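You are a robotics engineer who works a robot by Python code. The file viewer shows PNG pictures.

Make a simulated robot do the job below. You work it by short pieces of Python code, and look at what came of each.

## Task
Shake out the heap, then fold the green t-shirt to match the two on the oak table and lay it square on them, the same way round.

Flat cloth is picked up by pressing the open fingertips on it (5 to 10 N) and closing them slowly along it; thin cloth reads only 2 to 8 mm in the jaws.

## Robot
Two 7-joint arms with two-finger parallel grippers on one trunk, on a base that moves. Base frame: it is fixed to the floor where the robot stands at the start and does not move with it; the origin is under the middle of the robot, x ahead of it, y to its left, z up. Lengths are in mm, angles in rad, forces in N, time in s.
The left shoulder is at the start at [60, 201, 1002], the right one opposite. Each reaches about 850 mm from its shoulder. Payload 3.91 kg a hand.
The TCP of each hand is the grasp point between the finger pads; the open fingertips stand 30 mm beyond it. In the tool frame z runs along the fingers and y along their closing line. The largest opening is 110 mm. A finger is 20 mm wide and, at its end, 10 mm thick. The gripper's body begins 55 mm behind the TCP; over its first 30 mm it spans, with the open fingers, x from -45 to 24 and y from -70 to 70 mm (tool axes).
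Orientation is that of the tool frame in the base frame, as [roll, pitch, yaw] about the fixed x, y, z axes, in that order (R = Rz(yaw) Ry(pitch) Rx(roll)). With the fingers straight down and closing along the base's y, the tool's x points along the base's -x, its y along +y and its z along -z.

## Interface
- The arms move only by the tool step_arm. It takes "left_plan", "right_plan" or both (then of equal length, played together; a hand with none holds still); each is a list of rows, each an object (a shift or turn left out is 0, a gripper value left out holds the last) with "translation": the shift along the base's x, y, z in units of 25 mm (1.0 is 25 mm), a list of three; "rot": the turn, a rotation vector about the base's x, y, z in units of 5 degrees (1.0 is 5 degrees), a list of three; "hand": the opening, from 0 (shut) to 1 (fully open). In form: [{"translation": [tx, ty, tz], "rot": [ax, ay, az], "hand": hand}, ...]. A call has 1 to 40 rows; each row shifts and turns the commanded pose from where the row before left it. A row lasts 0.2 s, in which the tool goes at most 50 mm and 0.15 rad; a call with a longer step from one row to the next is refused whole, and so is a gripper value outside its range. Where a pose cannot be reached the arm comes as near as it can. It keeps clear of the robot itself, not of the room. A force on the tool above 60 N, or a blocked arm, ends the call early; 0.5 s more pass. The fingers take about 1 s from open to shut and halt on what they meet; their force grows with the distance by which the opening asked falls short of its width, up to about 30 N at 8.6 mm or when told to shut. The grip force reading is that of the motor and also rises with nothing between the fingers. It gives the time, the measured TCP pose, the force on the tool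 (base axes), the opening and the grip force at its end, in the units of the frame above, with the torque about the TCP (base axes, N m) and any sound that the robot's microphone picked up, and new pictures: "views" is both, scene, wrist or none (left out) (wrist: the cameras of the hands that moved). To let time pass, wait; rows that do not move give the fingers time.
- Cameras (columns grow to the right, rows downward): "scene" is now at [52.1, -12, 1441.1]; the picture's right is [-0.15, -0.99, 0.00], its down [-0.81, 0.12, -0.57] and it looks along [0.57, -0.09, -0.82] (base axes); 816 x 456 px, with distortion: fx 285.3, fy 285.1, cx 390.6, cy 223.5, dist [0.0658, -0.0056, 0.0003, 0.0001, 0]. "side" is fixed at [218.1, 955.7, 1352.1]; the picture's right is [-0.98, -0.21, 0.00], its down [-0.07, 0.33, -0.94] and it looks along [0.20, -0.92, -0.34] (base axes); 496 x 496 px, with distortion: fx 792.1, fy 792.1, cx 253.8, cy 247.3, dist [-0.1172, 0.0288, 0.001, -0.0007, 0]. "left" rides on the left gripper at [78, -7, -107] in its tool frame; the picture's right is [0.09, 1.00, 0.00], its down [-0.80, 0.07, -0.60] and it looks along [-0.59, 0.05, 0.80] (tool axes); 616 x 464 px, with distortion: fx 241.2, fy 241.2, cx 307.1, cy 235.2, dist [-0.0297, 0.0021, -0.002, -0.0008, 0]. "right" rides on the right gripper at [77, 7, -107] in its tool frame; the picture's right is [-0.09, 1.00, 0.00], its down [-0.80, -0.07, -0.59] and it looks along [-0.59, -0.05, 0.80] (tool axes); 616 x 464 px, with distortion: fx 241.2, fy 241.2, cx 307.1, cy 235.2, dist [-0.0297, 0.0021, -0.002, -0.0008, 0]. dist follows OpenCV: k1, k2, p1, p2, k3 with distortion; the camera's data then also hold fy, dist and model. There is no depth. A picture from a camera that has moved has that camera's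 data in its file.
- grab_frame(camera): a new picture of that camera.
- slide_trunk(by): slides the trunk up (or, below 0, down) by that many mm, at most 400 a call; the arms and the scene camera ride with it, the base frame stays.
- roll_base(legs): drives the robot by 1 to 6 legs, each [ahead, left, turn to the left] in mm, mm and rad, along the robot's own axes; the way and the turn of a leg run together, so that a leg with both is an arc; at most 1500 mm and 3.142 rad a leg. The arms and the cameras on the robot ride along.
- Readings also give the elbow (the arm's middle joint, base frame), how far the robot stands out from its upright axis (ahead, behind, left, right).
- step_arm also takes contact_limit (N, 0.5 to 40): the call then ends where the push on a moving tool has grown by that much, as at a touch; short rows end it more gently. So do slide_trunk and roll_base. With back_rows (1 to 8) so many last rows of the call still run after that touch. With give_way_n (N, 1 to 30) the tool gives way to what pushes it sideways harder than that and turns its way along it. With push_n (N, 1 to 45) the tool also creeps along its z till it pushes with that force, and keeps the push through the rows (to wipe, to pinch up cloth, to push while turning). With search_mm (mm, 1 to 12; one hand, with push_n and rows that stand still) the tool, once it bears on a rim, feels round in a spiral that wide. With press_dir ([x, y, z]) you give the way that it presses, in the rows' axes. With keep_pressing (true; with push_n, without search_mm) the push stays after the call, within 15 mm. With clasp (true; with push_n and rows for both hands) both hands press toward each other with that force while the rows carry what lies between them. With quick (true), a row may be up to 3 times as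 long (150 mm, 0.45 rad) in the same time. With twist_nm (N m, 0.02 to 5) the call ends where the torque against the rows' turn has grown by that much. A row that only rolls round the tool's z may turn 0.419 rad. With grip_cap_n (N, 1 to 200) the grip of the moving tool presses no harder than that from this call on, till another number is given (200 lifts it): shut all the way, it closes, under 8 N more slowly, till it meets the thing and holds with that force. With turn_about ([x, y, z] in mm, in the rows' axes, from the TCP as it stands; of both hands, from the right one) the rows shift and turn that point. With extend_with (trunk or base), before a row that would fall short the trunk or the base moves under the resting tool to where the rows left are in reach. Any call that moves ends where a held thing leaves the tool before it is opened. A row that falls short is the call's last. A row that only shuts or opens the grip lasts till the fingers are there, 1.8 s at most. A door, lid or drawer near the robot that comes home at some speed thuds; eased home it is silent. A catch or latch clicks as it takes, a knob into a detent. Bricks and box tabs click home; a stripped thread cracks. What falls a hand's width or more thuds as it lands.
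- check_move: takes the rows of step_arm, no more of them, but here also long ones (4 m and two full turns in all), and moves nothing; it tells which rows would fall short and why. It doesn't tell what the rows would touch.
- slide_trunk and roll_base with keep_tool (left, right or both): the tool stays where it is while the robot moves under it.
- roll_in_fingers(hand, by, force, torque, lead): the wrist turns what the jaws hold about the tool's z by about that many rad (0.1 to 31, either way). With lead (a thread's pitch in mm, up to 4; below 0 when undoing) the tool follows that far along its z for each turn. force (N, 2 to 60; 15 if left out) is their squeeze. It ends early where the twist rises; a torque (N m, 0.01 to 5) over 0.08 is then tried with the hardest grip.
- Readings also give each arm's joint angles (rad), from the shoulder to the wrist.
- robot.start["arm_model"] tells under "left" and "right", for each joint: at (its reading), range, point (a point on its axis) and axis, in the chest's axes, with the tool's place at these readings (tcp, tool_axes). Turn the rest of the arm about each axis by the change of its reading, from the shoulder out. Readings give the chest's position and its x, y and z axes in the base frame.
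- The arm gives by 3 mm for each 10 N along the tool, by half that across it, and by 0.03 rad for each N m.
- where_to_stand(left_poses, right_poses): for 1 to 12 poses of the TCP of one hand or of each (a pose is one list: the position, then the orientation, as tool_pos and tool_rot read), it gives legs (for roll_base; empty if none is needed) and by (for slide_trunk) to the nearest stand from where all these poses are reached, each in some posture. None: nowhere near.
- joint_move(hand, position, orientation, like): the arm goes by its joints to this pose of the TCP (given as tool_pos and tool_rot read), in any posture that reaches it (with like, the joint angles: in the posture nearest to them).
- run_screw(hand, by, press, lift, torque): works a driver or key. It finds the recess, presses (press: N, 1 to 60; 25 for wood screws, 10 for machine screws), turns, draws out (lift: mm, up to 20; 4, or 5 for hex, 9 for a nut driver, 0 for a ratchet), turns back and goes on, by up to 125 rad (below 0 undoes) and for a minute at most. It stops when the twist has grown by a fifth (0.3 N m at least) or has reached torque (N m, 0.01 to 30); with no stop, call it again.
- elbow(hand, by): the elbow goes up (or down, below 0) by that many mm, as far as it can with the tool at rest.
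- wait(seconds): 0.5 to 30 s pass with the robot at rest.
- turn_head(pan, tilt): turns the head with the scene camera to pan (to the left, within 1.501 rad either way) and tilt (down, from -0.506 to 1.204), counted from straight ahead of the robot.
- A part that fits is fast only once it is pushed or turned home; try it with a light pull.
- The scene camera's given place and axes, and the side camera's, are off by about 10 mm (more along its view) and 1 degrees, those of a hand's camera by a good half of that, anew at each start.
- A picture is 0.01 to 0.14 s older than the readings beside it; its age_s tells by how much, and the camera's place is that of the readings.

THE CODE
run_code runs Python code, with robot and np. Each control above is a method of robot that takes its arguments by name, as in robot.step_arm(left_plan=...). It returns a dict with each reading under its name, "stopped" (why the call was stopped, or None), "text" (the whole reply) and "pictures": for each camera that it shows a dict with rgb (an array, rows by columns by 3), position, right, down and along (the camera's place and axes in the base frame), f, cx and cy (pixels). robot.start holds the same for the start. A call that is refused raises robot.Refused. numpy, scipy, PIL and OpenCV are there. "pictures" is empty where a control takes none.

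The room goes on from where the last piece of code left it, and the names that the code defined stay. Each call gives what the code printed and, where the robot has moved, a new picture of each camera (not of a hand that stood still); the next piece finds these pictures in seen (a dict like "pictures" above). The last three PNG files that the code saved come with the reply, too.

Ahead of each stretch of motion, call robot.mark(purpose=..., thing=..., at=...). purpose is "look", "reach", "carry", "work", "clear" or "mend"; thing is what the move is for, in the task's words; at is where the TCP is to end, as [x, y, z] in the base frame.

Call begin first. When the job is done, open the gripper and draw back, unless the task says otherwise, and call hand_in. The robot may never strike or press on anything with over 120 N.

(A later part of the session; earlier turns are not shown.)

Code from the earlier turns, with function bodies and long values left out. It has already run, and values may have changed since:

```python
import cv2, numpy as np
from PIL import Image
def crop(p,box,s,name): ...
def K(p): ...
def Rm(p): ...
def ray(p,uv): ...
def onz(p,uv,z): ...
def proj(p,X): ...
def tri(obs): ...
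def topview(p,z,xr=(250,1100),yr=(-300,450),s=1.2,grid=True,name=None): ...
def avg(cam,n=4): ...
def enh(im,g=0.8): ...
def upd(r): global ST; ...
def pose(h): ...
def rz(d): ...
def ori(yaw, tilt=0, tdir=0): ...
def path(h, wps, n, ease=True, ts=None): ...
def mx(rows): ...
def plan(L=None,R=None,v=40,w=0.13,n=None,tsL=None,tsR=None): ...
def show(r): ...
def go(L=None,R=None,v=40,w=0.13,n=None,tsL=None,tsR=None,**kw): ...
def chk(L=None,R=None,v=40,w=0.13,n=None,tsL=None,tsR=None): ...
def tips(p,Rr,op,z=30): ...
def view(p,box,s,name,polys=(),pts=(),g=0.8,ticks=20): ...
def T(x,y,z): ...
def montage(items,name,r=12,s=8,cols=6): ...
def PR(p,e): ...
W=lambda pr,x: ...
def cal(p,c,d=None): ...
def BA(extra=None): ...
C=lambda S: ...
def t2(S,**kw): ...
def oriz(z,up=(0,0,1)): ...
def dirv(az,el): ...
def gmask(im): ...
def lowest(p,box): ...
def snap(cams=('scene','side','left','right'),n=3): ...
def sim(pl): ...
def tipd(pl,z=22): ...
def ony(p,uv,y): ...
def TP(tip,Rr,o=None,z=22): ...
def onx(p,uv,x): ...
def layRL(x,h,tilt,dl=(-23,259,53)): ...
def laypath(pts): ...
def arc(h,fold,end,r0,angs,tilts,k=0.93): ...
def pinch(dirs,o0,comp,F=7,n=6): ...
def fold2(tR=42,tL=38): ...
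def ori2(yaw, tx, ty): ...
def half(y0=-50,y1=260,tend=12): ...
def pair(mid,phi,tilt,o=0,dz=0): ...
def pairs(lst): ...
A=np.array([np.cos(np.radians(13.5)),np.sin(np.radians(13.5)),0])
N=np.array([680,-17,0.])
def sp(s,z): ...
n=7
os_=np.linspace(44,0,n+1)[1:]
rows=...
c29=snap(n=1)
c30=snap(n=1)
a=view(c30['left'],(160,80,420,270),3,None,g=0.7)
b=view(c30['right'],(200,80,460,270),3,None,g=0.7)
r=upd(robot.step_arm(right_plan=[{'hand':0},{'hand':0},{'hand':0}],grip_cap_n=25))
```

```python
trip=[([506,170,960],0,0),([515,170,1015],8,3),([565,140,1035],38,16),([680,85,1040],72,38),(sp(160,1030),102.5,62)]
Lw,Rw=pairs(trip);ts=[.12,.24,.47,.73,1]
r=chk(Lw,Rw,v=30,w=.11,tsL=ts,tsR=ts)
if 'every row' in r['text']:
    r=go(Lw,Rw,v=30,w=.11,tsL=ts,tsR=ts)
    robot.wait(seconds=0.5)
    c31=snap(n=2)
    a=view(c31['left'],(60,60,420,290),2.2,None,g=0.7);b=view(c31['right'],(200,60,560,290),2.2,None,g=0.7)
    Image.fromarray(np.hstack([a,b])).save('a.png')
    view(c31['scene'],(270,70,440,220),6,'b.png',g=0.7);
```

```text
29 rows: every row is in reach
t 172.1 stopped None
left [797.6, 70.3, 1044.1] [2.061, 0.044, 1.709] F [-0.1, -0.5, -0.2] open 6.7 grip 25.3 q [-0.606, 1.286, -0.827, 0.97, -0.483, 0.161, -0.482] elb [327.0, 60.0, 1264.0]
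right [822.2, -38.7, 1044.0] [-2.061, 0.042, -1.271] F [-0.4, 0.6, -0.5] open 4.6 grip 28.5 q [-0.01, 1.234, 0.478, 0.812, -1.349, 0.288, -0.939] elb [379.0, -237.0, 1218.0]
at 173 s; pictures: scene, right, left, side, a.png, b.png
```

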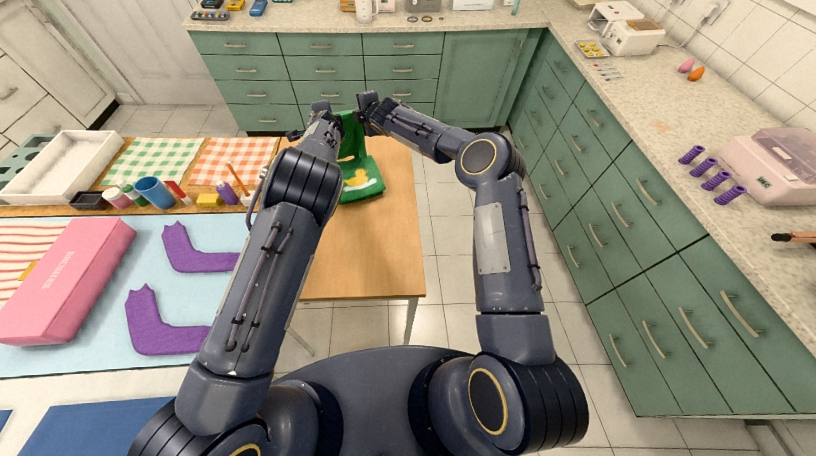

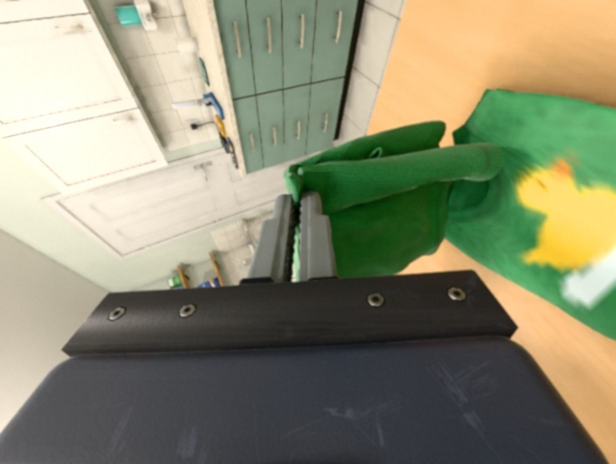

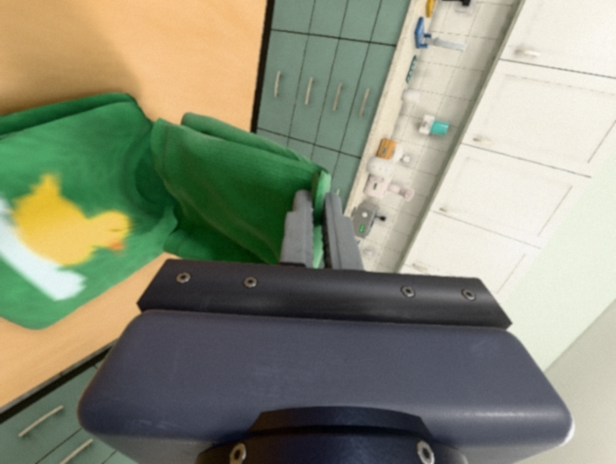

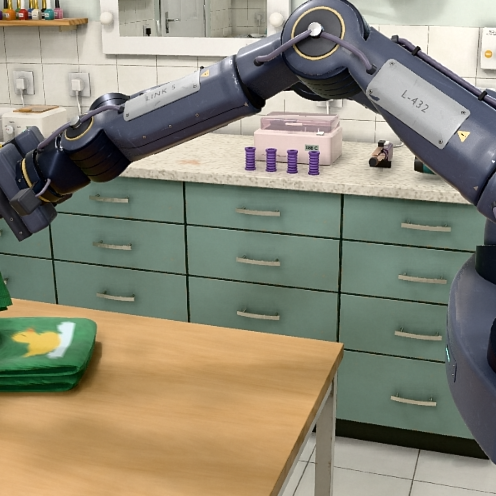

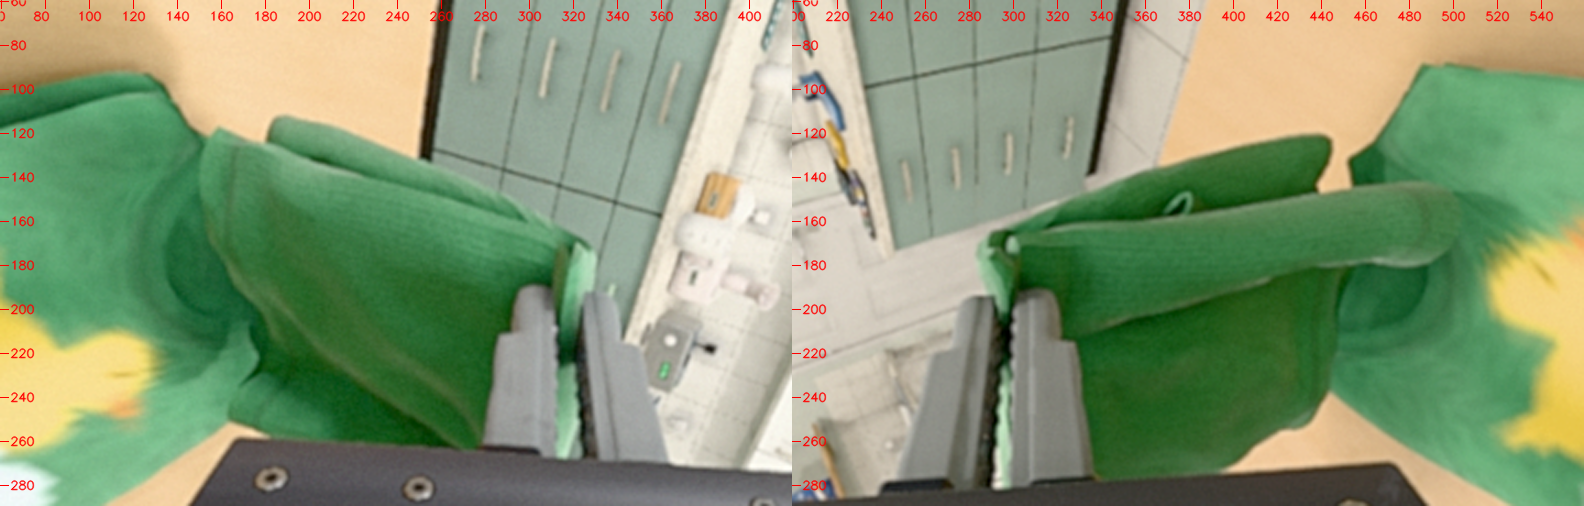

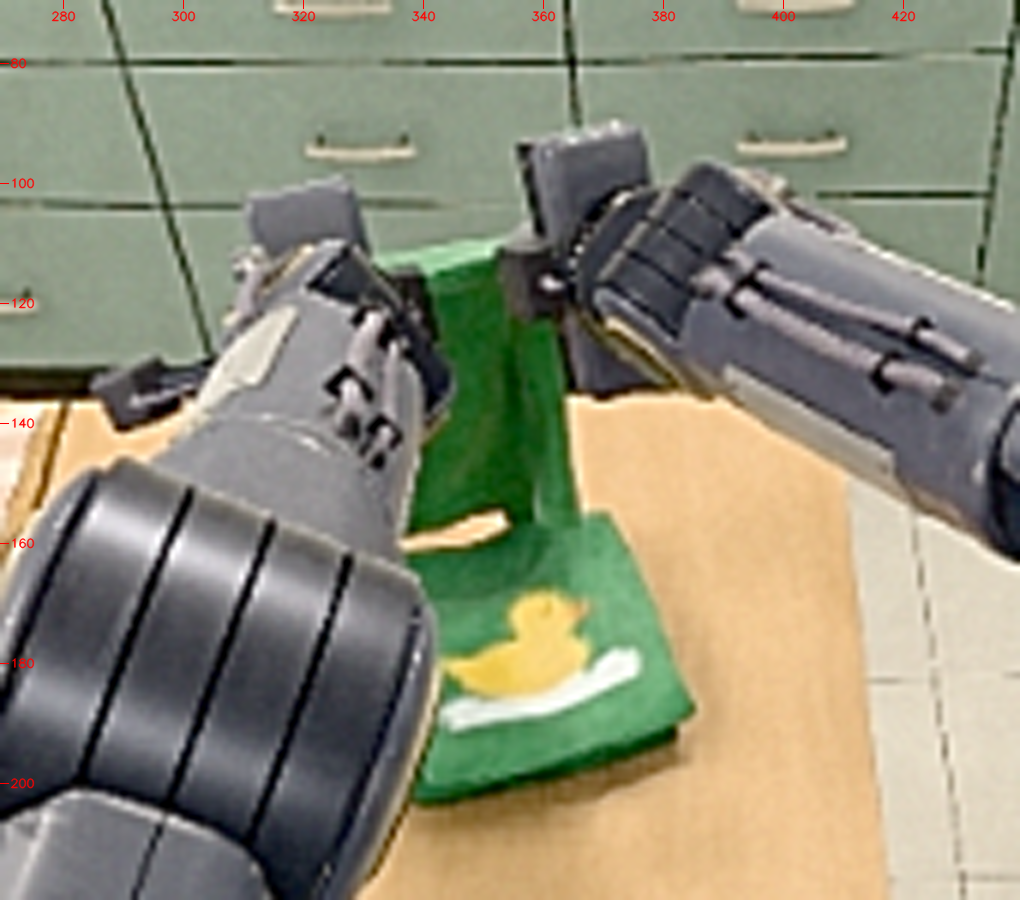

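```python
Lv=np.array([-A[1],A[0],0])
def sl(X): X=np.array(X,float);return [round(float((X-N)@A)),round(float((X-N)@Lv)),round(float(X[2]))]
for nm,kw in (('hem R',dict(right=(503,158),left=(163,247),scene=(365,157))),('hem L',dict(left=(157,118),right=(432,252))),('hem L2',dict(left=(151,145),side=(8,305))),('hem mid',dict(left=(177,220),right=(450,183),scene=(354,154)))):
    X,e=t2(c31,**kw);print(nm,X,sl(X),e)
for nm,cam,uv,l0 in (('collar half R','right',(444,125),-72),('collar half L','left',(183,115),72),('hem R','right',(503,158),-70),('hem L','left',(157,118),72)):
    o,d=ray(c31[cam],uv);t=(l0-(o-N)@Lv)/(d@Lv);print(nm,sl(o+t*d))
print('tips',sl(W(pose('left'),[0,0,30])),sl(W(pose('right'),[0,0,30])))
view(c31['side'],(0,230,120,400),6,'b.png',g=0.7);
for s,t in ((200,66),(210,72),(220,76),(230,80)):
    a,b=pair(sp(s,1005),102.5,t); print(s,t,end=' '); chk([a],[b])
```

```text
hem R [816.3 -35.7 871.6] [128, -50, 872] [1.0, 0.8, 1.5]
hem L [819.6  94.6 874.3] [162, 76, 874] [3.9, 3.9]
hem L2 [758.   88.9 935.5] [101, 85, 936] [17.1, 17.1]
hem mid [832.1  -1.  880.3] [152, -20, 880] [3.0, 5.7, 3.7]
collar half R [164, -72, 902]
collar half L [192, 72, 874]
hem R [108, -70, 922]
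hem L [172, 72, 865]
tips [161, 54, 1030] [160, -52, 1030]
200 66 2 rows: every row is in reach
210 72 2 rows: every row is in reach
220 76 2 rows: every row is in reach
230 80 3 rows: every row is in reach
at 173 s; pictures: scene, side, b.png
```

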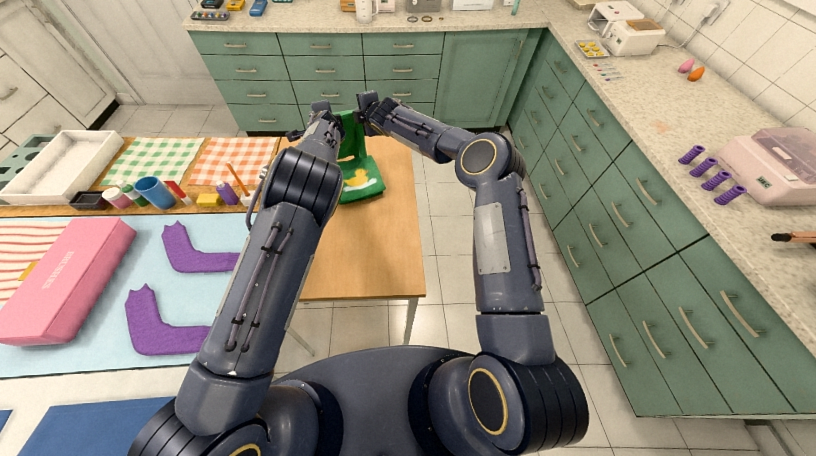

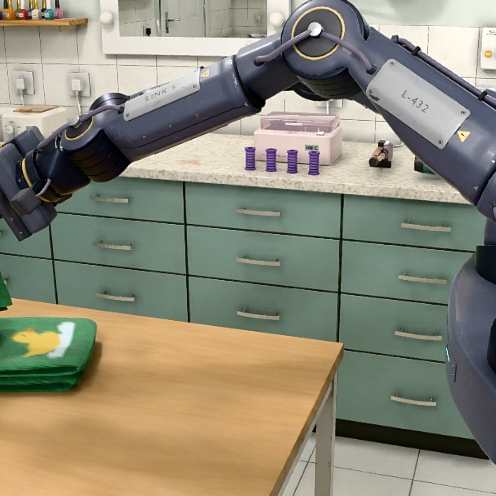

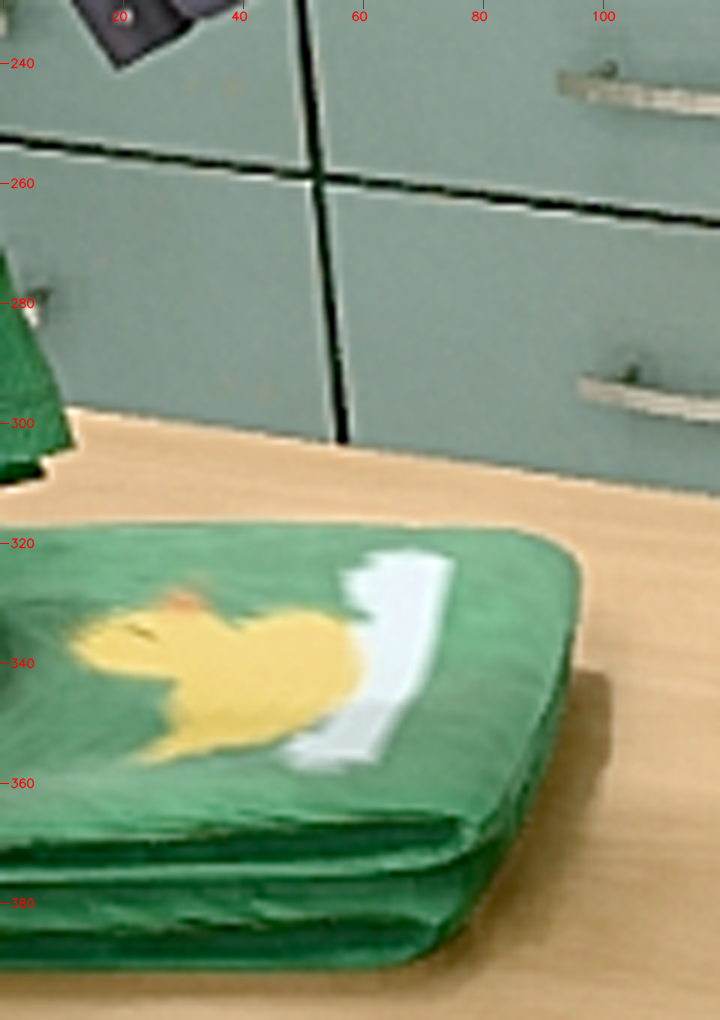

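```python
lay1=[(sp(198,1012),111,70),(sp(198,990),111,70),(sp(165,975),107,69),(sp(125,952),104,67)]
Lw,Rw=pairs(lay1);ts=[.3,.46,.7,1]
r=chk(Lw,Rw,v=16,tsL=ts,tsR=ts)
if 'every row' in r['text']:
    r=go(Lw,Rw,v=16,tsL=ts,tsR=ts)
    c32=snap(n=1)
    a=view(c32['left'],(60,60,420,290),2.2,None,g=0.7);b=view(c32['right'],(200,60,560,290),2.2,None,g=0.7)
    Image.fromarray(np.hstack([a,b])).save('a.png')
    view(c32['side'],(0,200,140,400),5,'b.png',g=0.7);
```

```text
16 rows: every row is in reach
t 177.9 stopped None
left [760.9, 58.8, 963.4] [1.969, 0.031, 1.735] F [0.1, -0.6, 0.7] open 6.7 grip 25.2 q [-0.812, 1.667, -1.297, 1.168, -0.367, -0.089, -0.009] elb [292.0, -39.0, 1165.0]
right [788.2, -49.5, 964.1] [-1.972, 0.033, -1.246] F [-0.1, 1.1, -0.5] open 4.6 grip 28.4 q [-0.284, 1.251, -0.351, 1.077, -0.529, -0.316, -1.11] elb [368.0, -153.0, 1242.0]
at 179 s; pictures: scene, right, left, side, a.png, b.png
```

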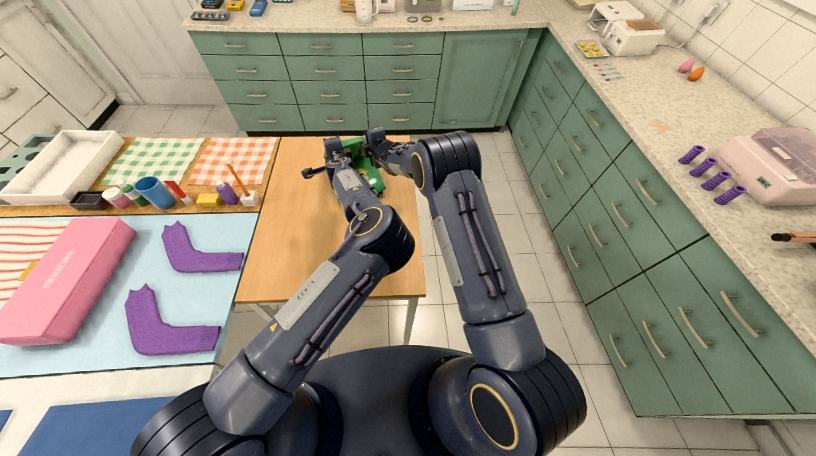

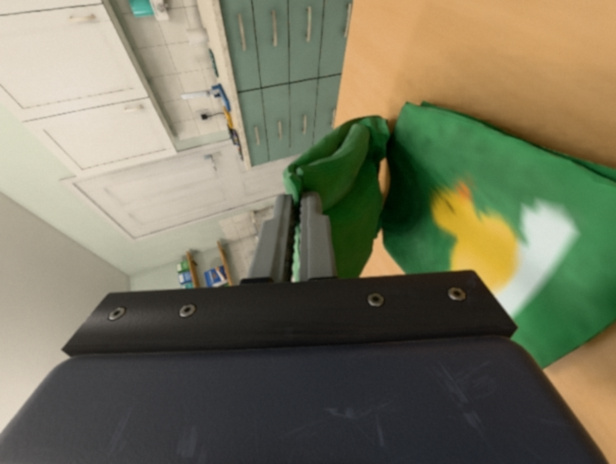

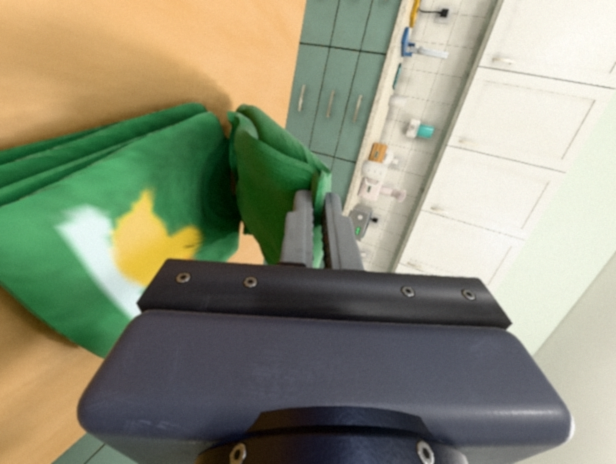

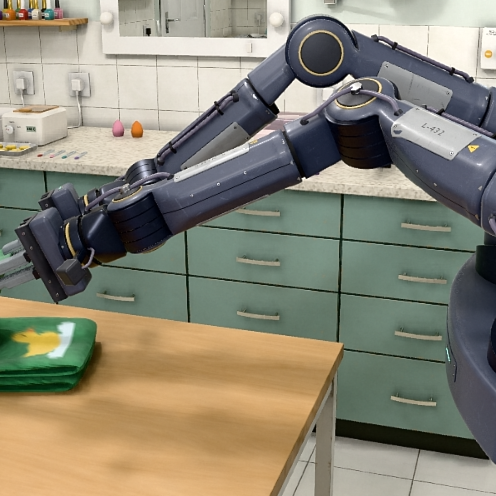

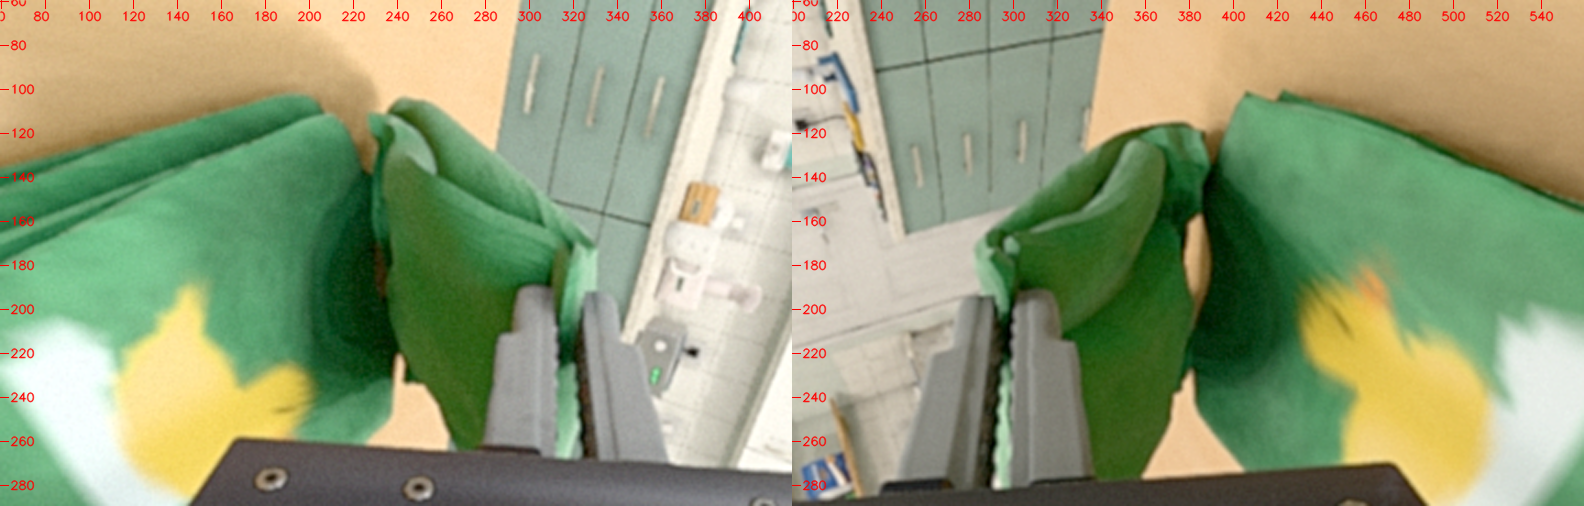

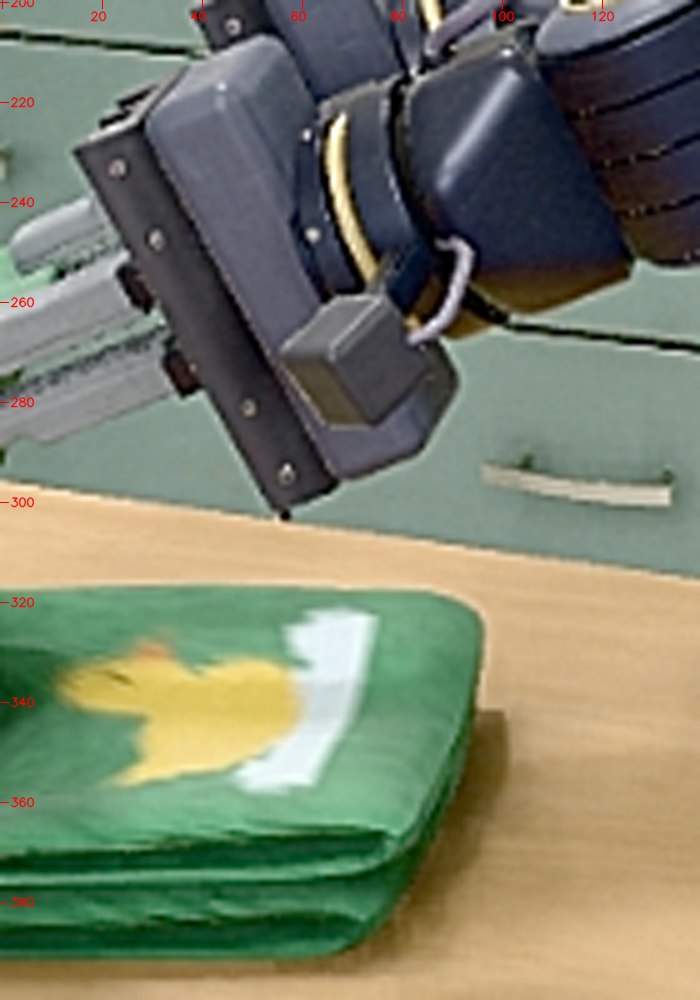

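```python
view(c32['left'],(180,80,340,270),6,'a.png',g=0.55)
view(c32['right'],(280,80,440,270),6,'b.png',g=0.55)
for nm,cam,uv,l0 in (('hem L','left',(228,113),72),('collar half L','left',(243,105),72),('hem R','right',(385,120),-70),('hem R2','right',(388,152),-50)):
    o,d=ray(c32[cam],uv);t=(l0-(o-N)@Lv)/(d@Lv);print(nm,sl(o+t*d))
for nm,kw in (('a',dict(left=(244,233),right=(388,152))),('b',dict(left=(228,113),right=(373,237)))):
    X,e=t2(c32,**kw);print(nm,sl(X),e)
print(sl([854,72,832]),sl([879,-16,832]),proj(c32['left'],[[854,72,832],[879,-16,832],[828,98,830]]).round(),proj(c32['right'],[[854,72,832],[879,-16,832],[870,-59,830]]).round())
```

```text
hem L [200, 72, 826]
collar half L [235, 72, 819]
hem R [186, -70, 844]
hem R2 [167, -50, 853]
a [169, -49, 853] [1.1, 1.1]
b [191, 76, 836] [1.8, 1.8]
[190, 46, 832] [194, -45, 832] [[230. 144.]
 [240. 215.]
 [210. 115.]] [[380. 218.]
 [388. 142.]
 [410. 100.]]
at 179 s; pictures: a.png, b.png
```

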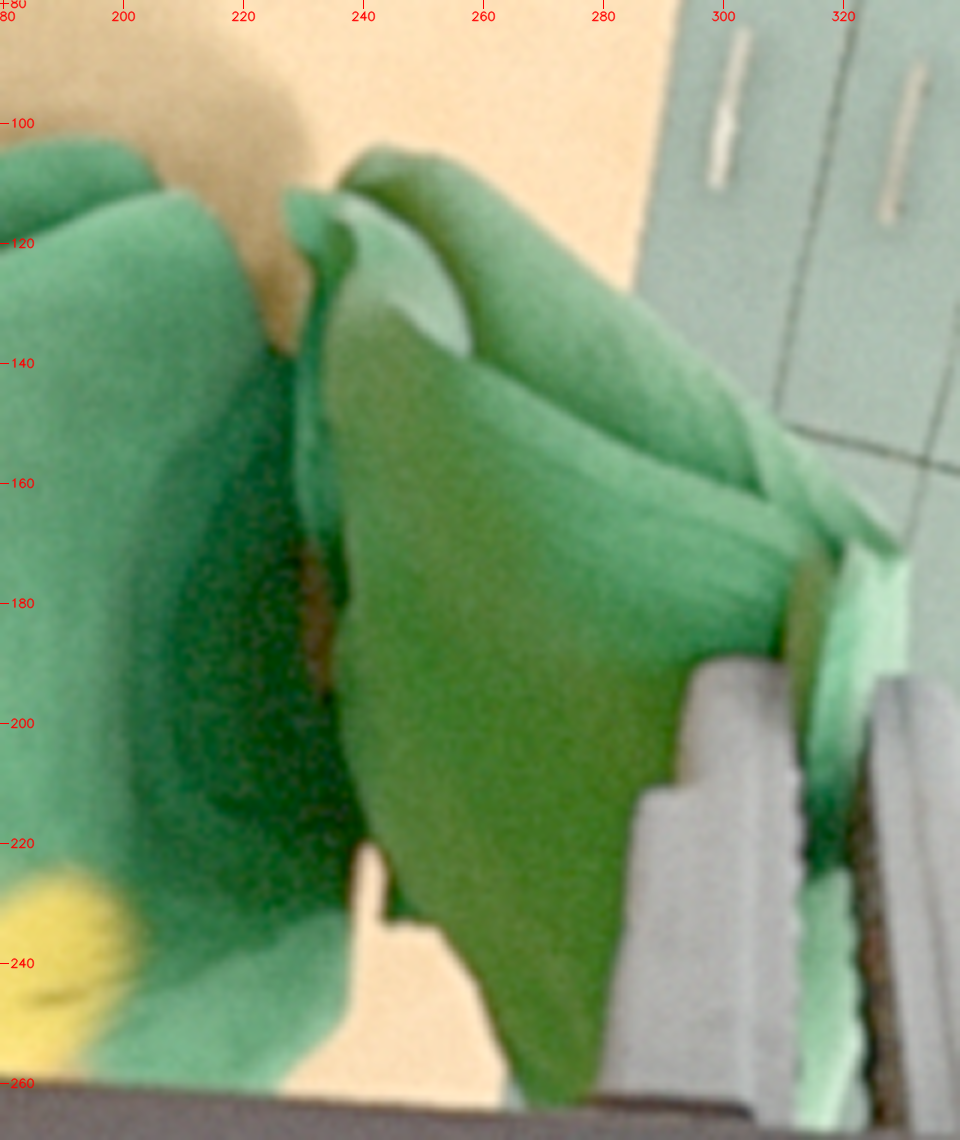

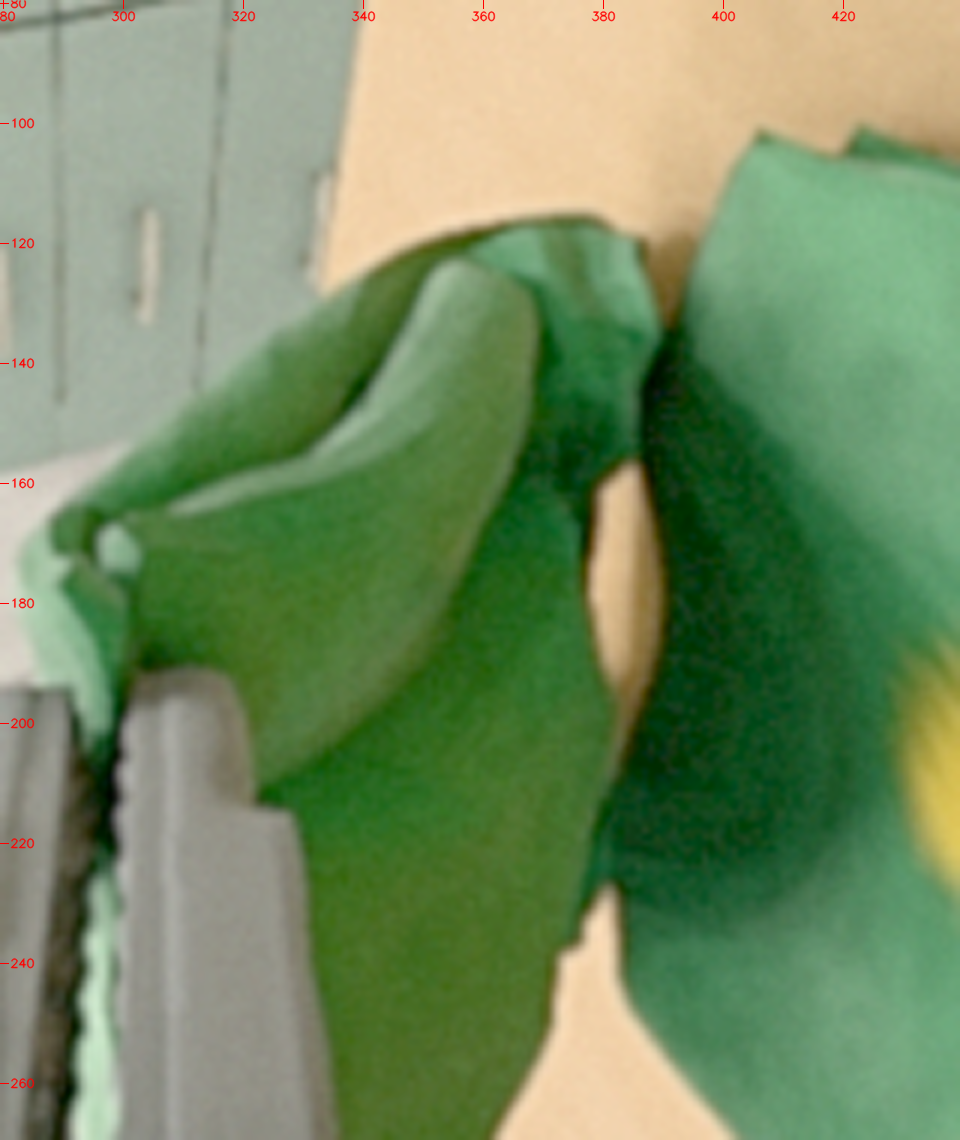

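```python
lay2=[(sp(88,946),103,65),(sp(54,918),103,63),(sp(30,878),103,61)]
Lw,Rw=pairs(lay2);ts=[.3,.64,1]
r=chk(Lw,Rw,v=15,tsL=ts,tsR=ts)
if 'every row' in r['text']:
    r=go(Lw,Rw,v=15,tsL=ts,tsR=ts)
    c33=snap(n=2)
    a=view(c33['left'],(120,60,420,290),2.6,None,g=0.7);b=view(c33['right'],(200,60,500,290),2.6,None,g=0.7)
    Image.fromarray(np.hstack([a,b])).save('a.png')
    view(c33['side'],(0,250,180,410),6,'b.png',g=0.7);
    view(c33['scene'],(300,120,420,230),8,'c.png',g=0.7);
```

```text
12 rows: every row is in reach
t 182.6 stopped None
left [671.5, 39.1, 892.5] [2.072, 0.045, 1.724] F [-0.1, -0.2, 0.6] open 6.7 grip 25.2 q [-0.853, 1.503, -0.869, 1.466, 0.7, -0.325, -1.325] elb [282.0, -30.0, 1220.0]
right [695.9, -69.6, 892.1] [-2.068, 0.045, -1.271] F [-0.2, 0.8, -0.4] open 4.6 grip 28.4 q [-0.38, 1.237, -0.483, 1.466, -0.326, -0.56, -1.206] elb [357.0, -128.0, 1256.0]
at 183 s; pictures: scene, right, left, side, a.png, b.png, c.png
```

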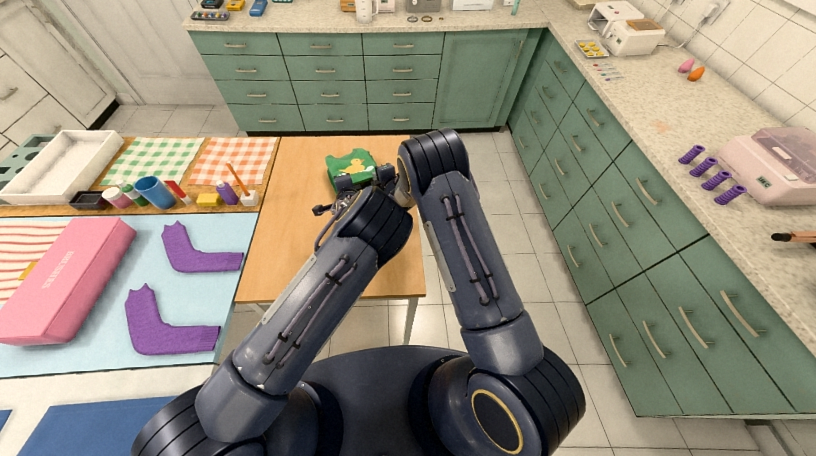

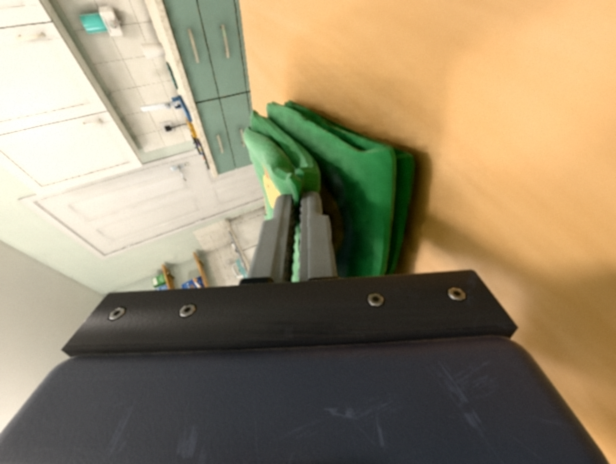

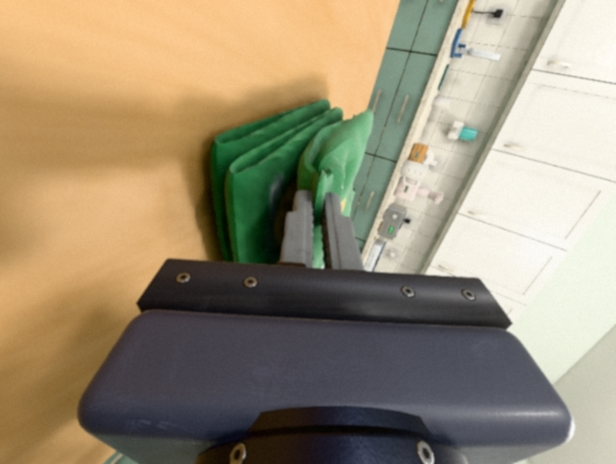

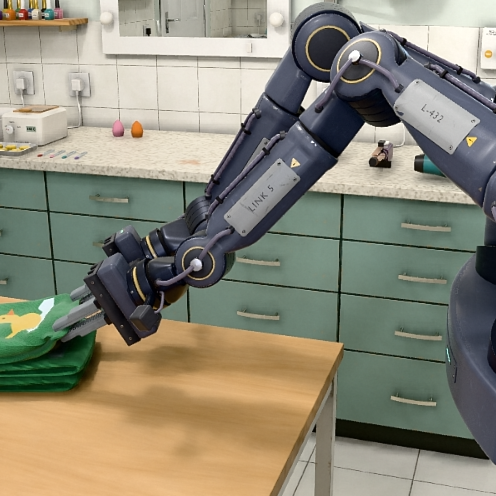

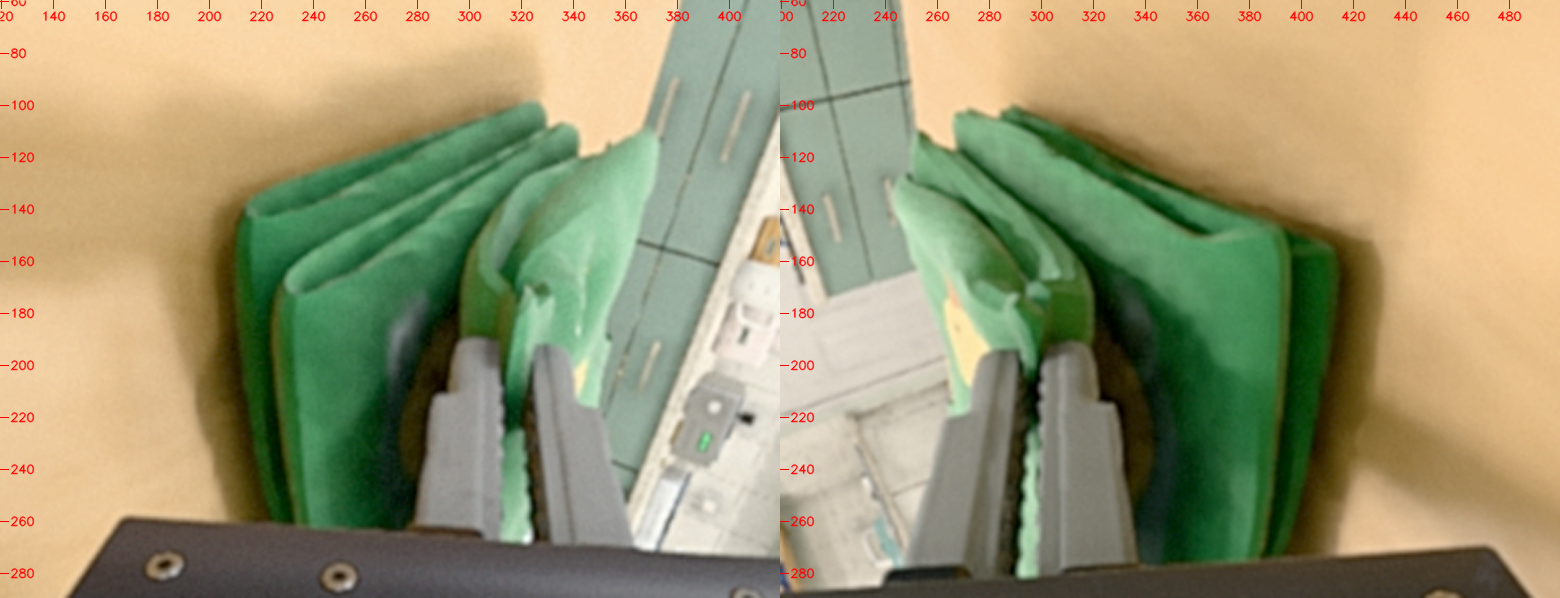

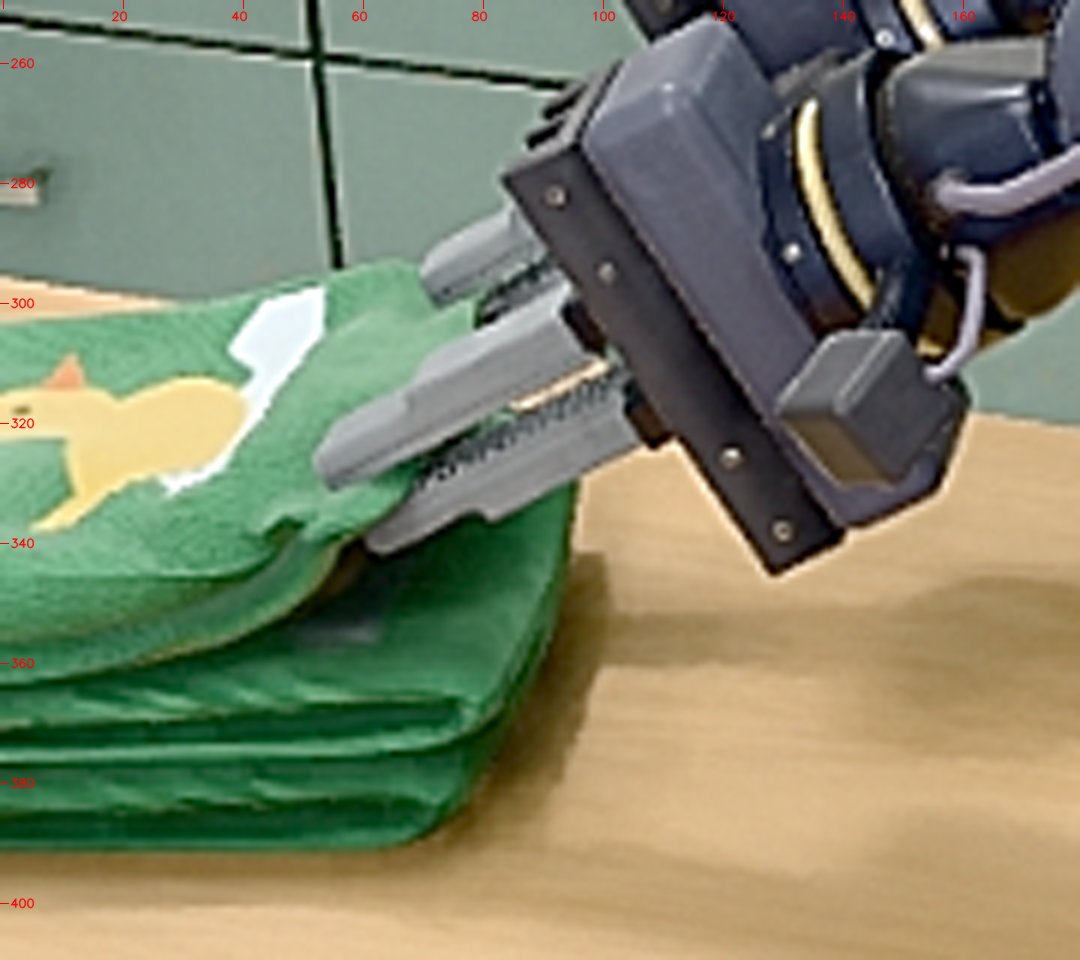

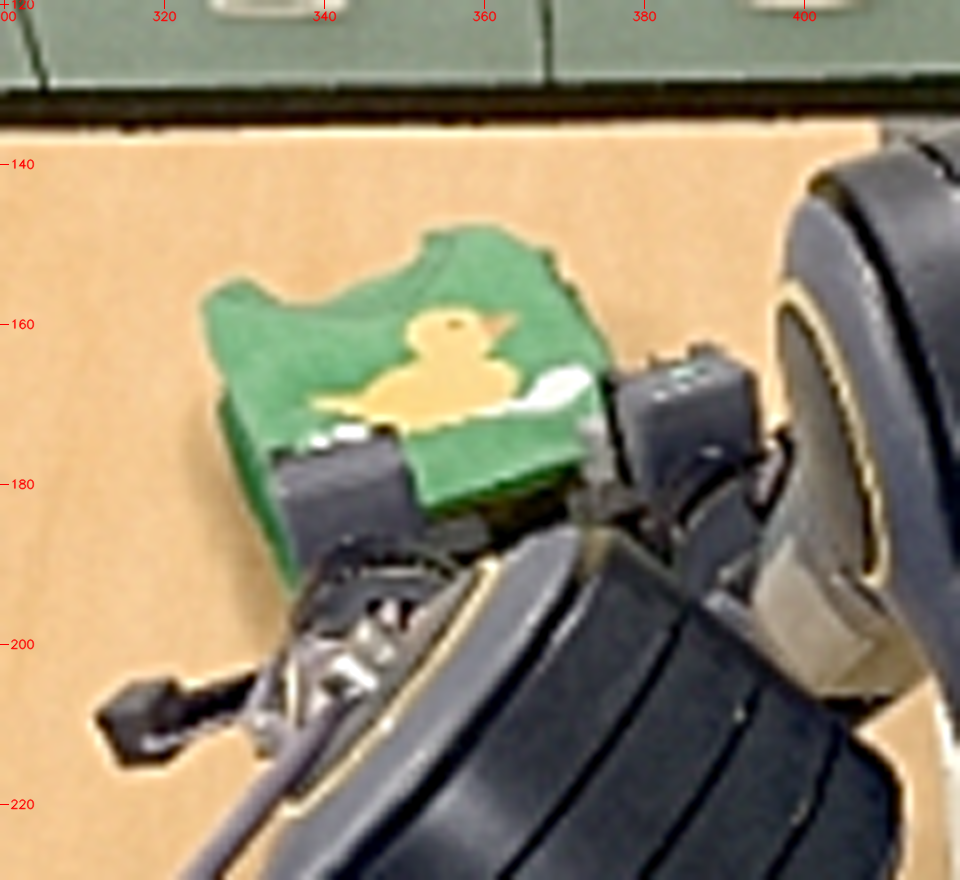

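```python
for nm,kw in (('eye',dict(scene=(356.3,160),side=(3,318))),('beak',dict(scene=(364,158.7),side=(11.5,308.5))),('tail',dict(scene=(338,169.7),side=(5,338))),('whiteR',dict(scene=(373,167.7),side=(53.3,297.5))),('collar L',dict(scene=(329.5,154.5),left=(371,111)))):
    X,e=t2(c33,**kw);print(nm,sl(X),e)
print('ref eye',sl([787.1,-17.4,833]),'tail',sl([753.7,50.2,834]),'whiteR',sl([726,-66,833]),'corners',[sl(x) for x in ([662,58,832],[700,-93,832],[870,-59,832],[828,98,832])])
for z in (850,860): print(z,[sl(onz(c33['scene'],uv,z)) for uv in ((324.5,157),(329.5,154.5),(352.5,148.5),(361,147.7),(368,151),(376,165))])
im=topview(c33['scene'],856,xr=(620,910),yr=(-130,140),s=3)
ref=np.array([[662,58],[700,-93],[870,-59],[872,-25],[879,-16],[853,25],[854,72],[843,78],[828,98]])
cv2.polylines(im,[np.array([[(140-y)*3,(910-x)*3] for x,y in ref],np.int32)],True,(255,0,0),1,cv2.LINE_AA)
Image.fromarray(im).save('a.png')
for t in (61,52):
    a,b=pair(sp(17,855),103,t); chk([a],[b],n=4)
```

```text
eye [129, -20, 864] [1.7, 1.7]
beak [123, -46, 867] [1.4, 1.4]
tail [106, 52, 866] [0.7, 0.7]
whiteR [61, -58, 878] [0.3, 0.3]
collar L [209, 66, 852] [8.2, 8.2]
ref eye [104, -25, 833] tail [87, 48, 834] whiteR [33, -58, 833] corners [[0, 77, 832], [2, -79, 832], [175, -85, 832], [171, 77, 832]]
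850 [[201, 78, 850], [208, 58, 850], [210, -29, 850], [203, -59, 850], [177, -78, 850], [98, -81, 850]]
860 [[190, 79, 860], [196, 59, 860], [198, -26, 860], [191, -57, 860], [166, -75, 860], [88, -78, 860]]
4 rows: every row is in reach
4 rows: every row is in reach
at 183 s; pictures: scene, side, a.png
```

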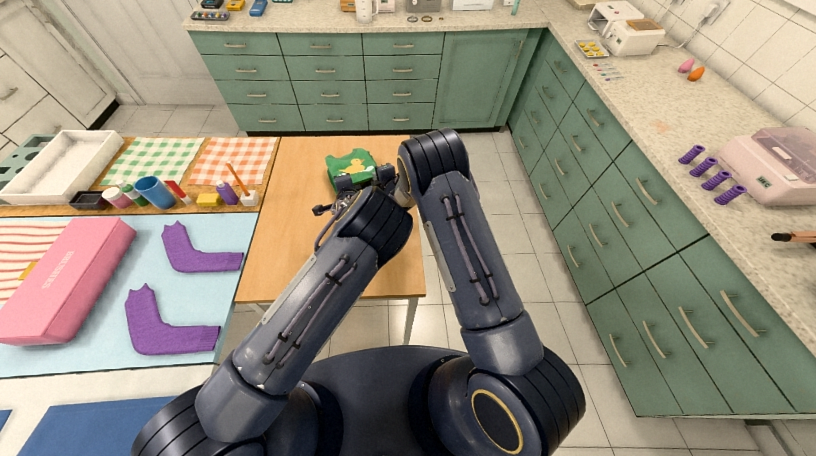

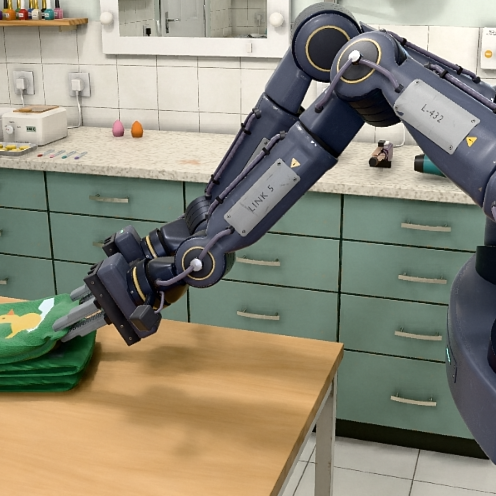

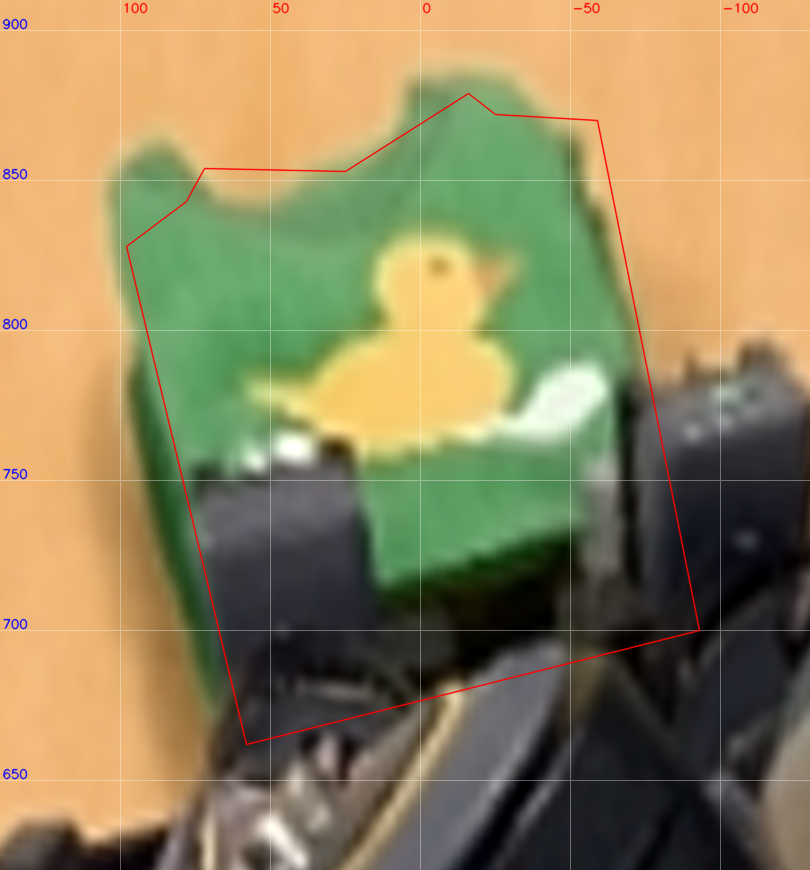

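```python
S=snap(['scene','side','left','right'],3)
print(pose('left'),pose('right'))
view(S['scene'],(290,110,430,250),6,name='a.png')
view(S['side'],(0,230,220,420),4,name='b.png')
```

```text
(array([671.5,  39.1, 892.5]), Rotation.from_matrix(array([[-0.15245057,  0.4688332 ,  0.87003118],
                            [ 0.98728678,  0.11231372,  0.11247417],
                            [-0.04498481,  0.87611704, -0.47999511]]))) (array([695.9, -69.6, 892.1]), Rotation.from_matrix(array([[ 0.29502666, -0.46737182,  0.83338038],
                            [-0.95442948, -0.10308685,  0.28006689],
                            [-0.04498481, -0.87803   , -0.47648681]])))
at 183 s; pictures: a.png, b.png
```

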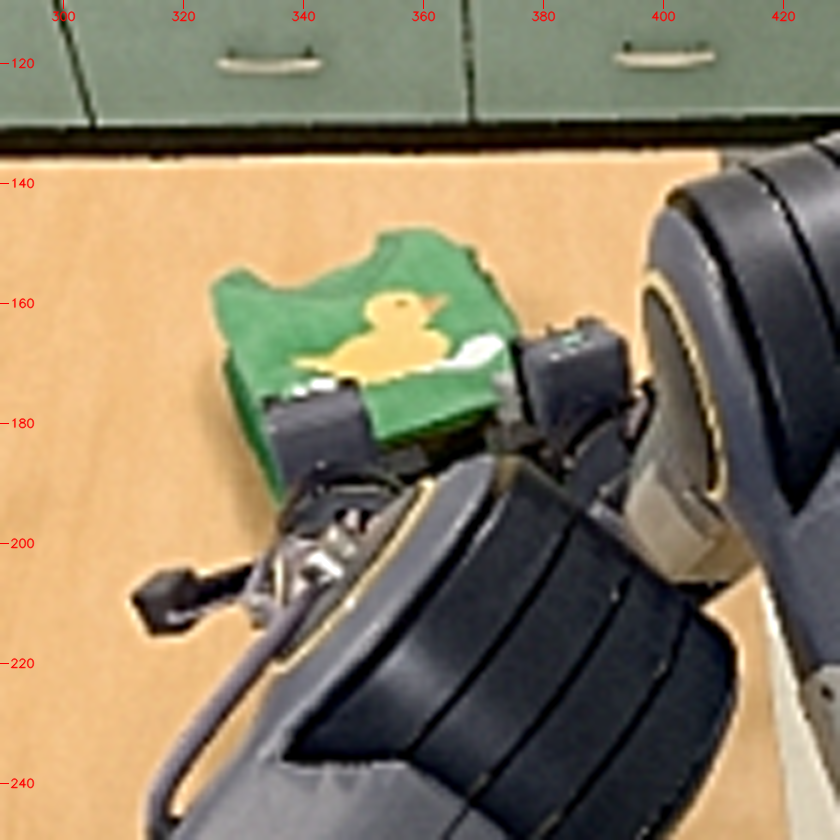

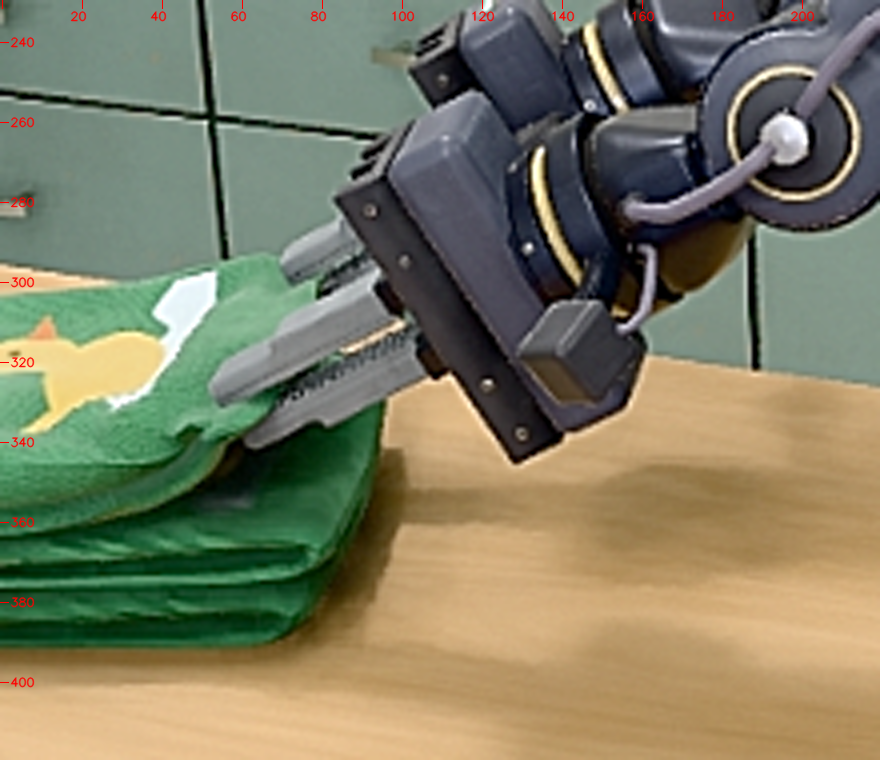

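```python
def ref3(z): 
    r=np.array(ref)[:,:2]; return np.c_[r,np.full(len(r),z)]
a=view(S['left'],(0,0,616,464),2,name='a.png',polys=[ref3(833)],ticks=40)
b=view(S['right'],(0,0,616,464),2,name='b.png',polys=[ref3(833)],ticks=40)
view(S['scene'],(290,110,430,250),6,name='c.png',polys=[ref3(833),ref3(853)])
for tl in (61,56,52):
    Lw,Rw=pairs([(sp(14,857),103,tl)])
    chk(Lw,Rw,v=8)
```

```text
5 rows: every row is in reach
5 rows: every row is in reach
3 rows: every row is in reach
at 183 s; pictures: scene, side, a.png, b.png, c.png
```

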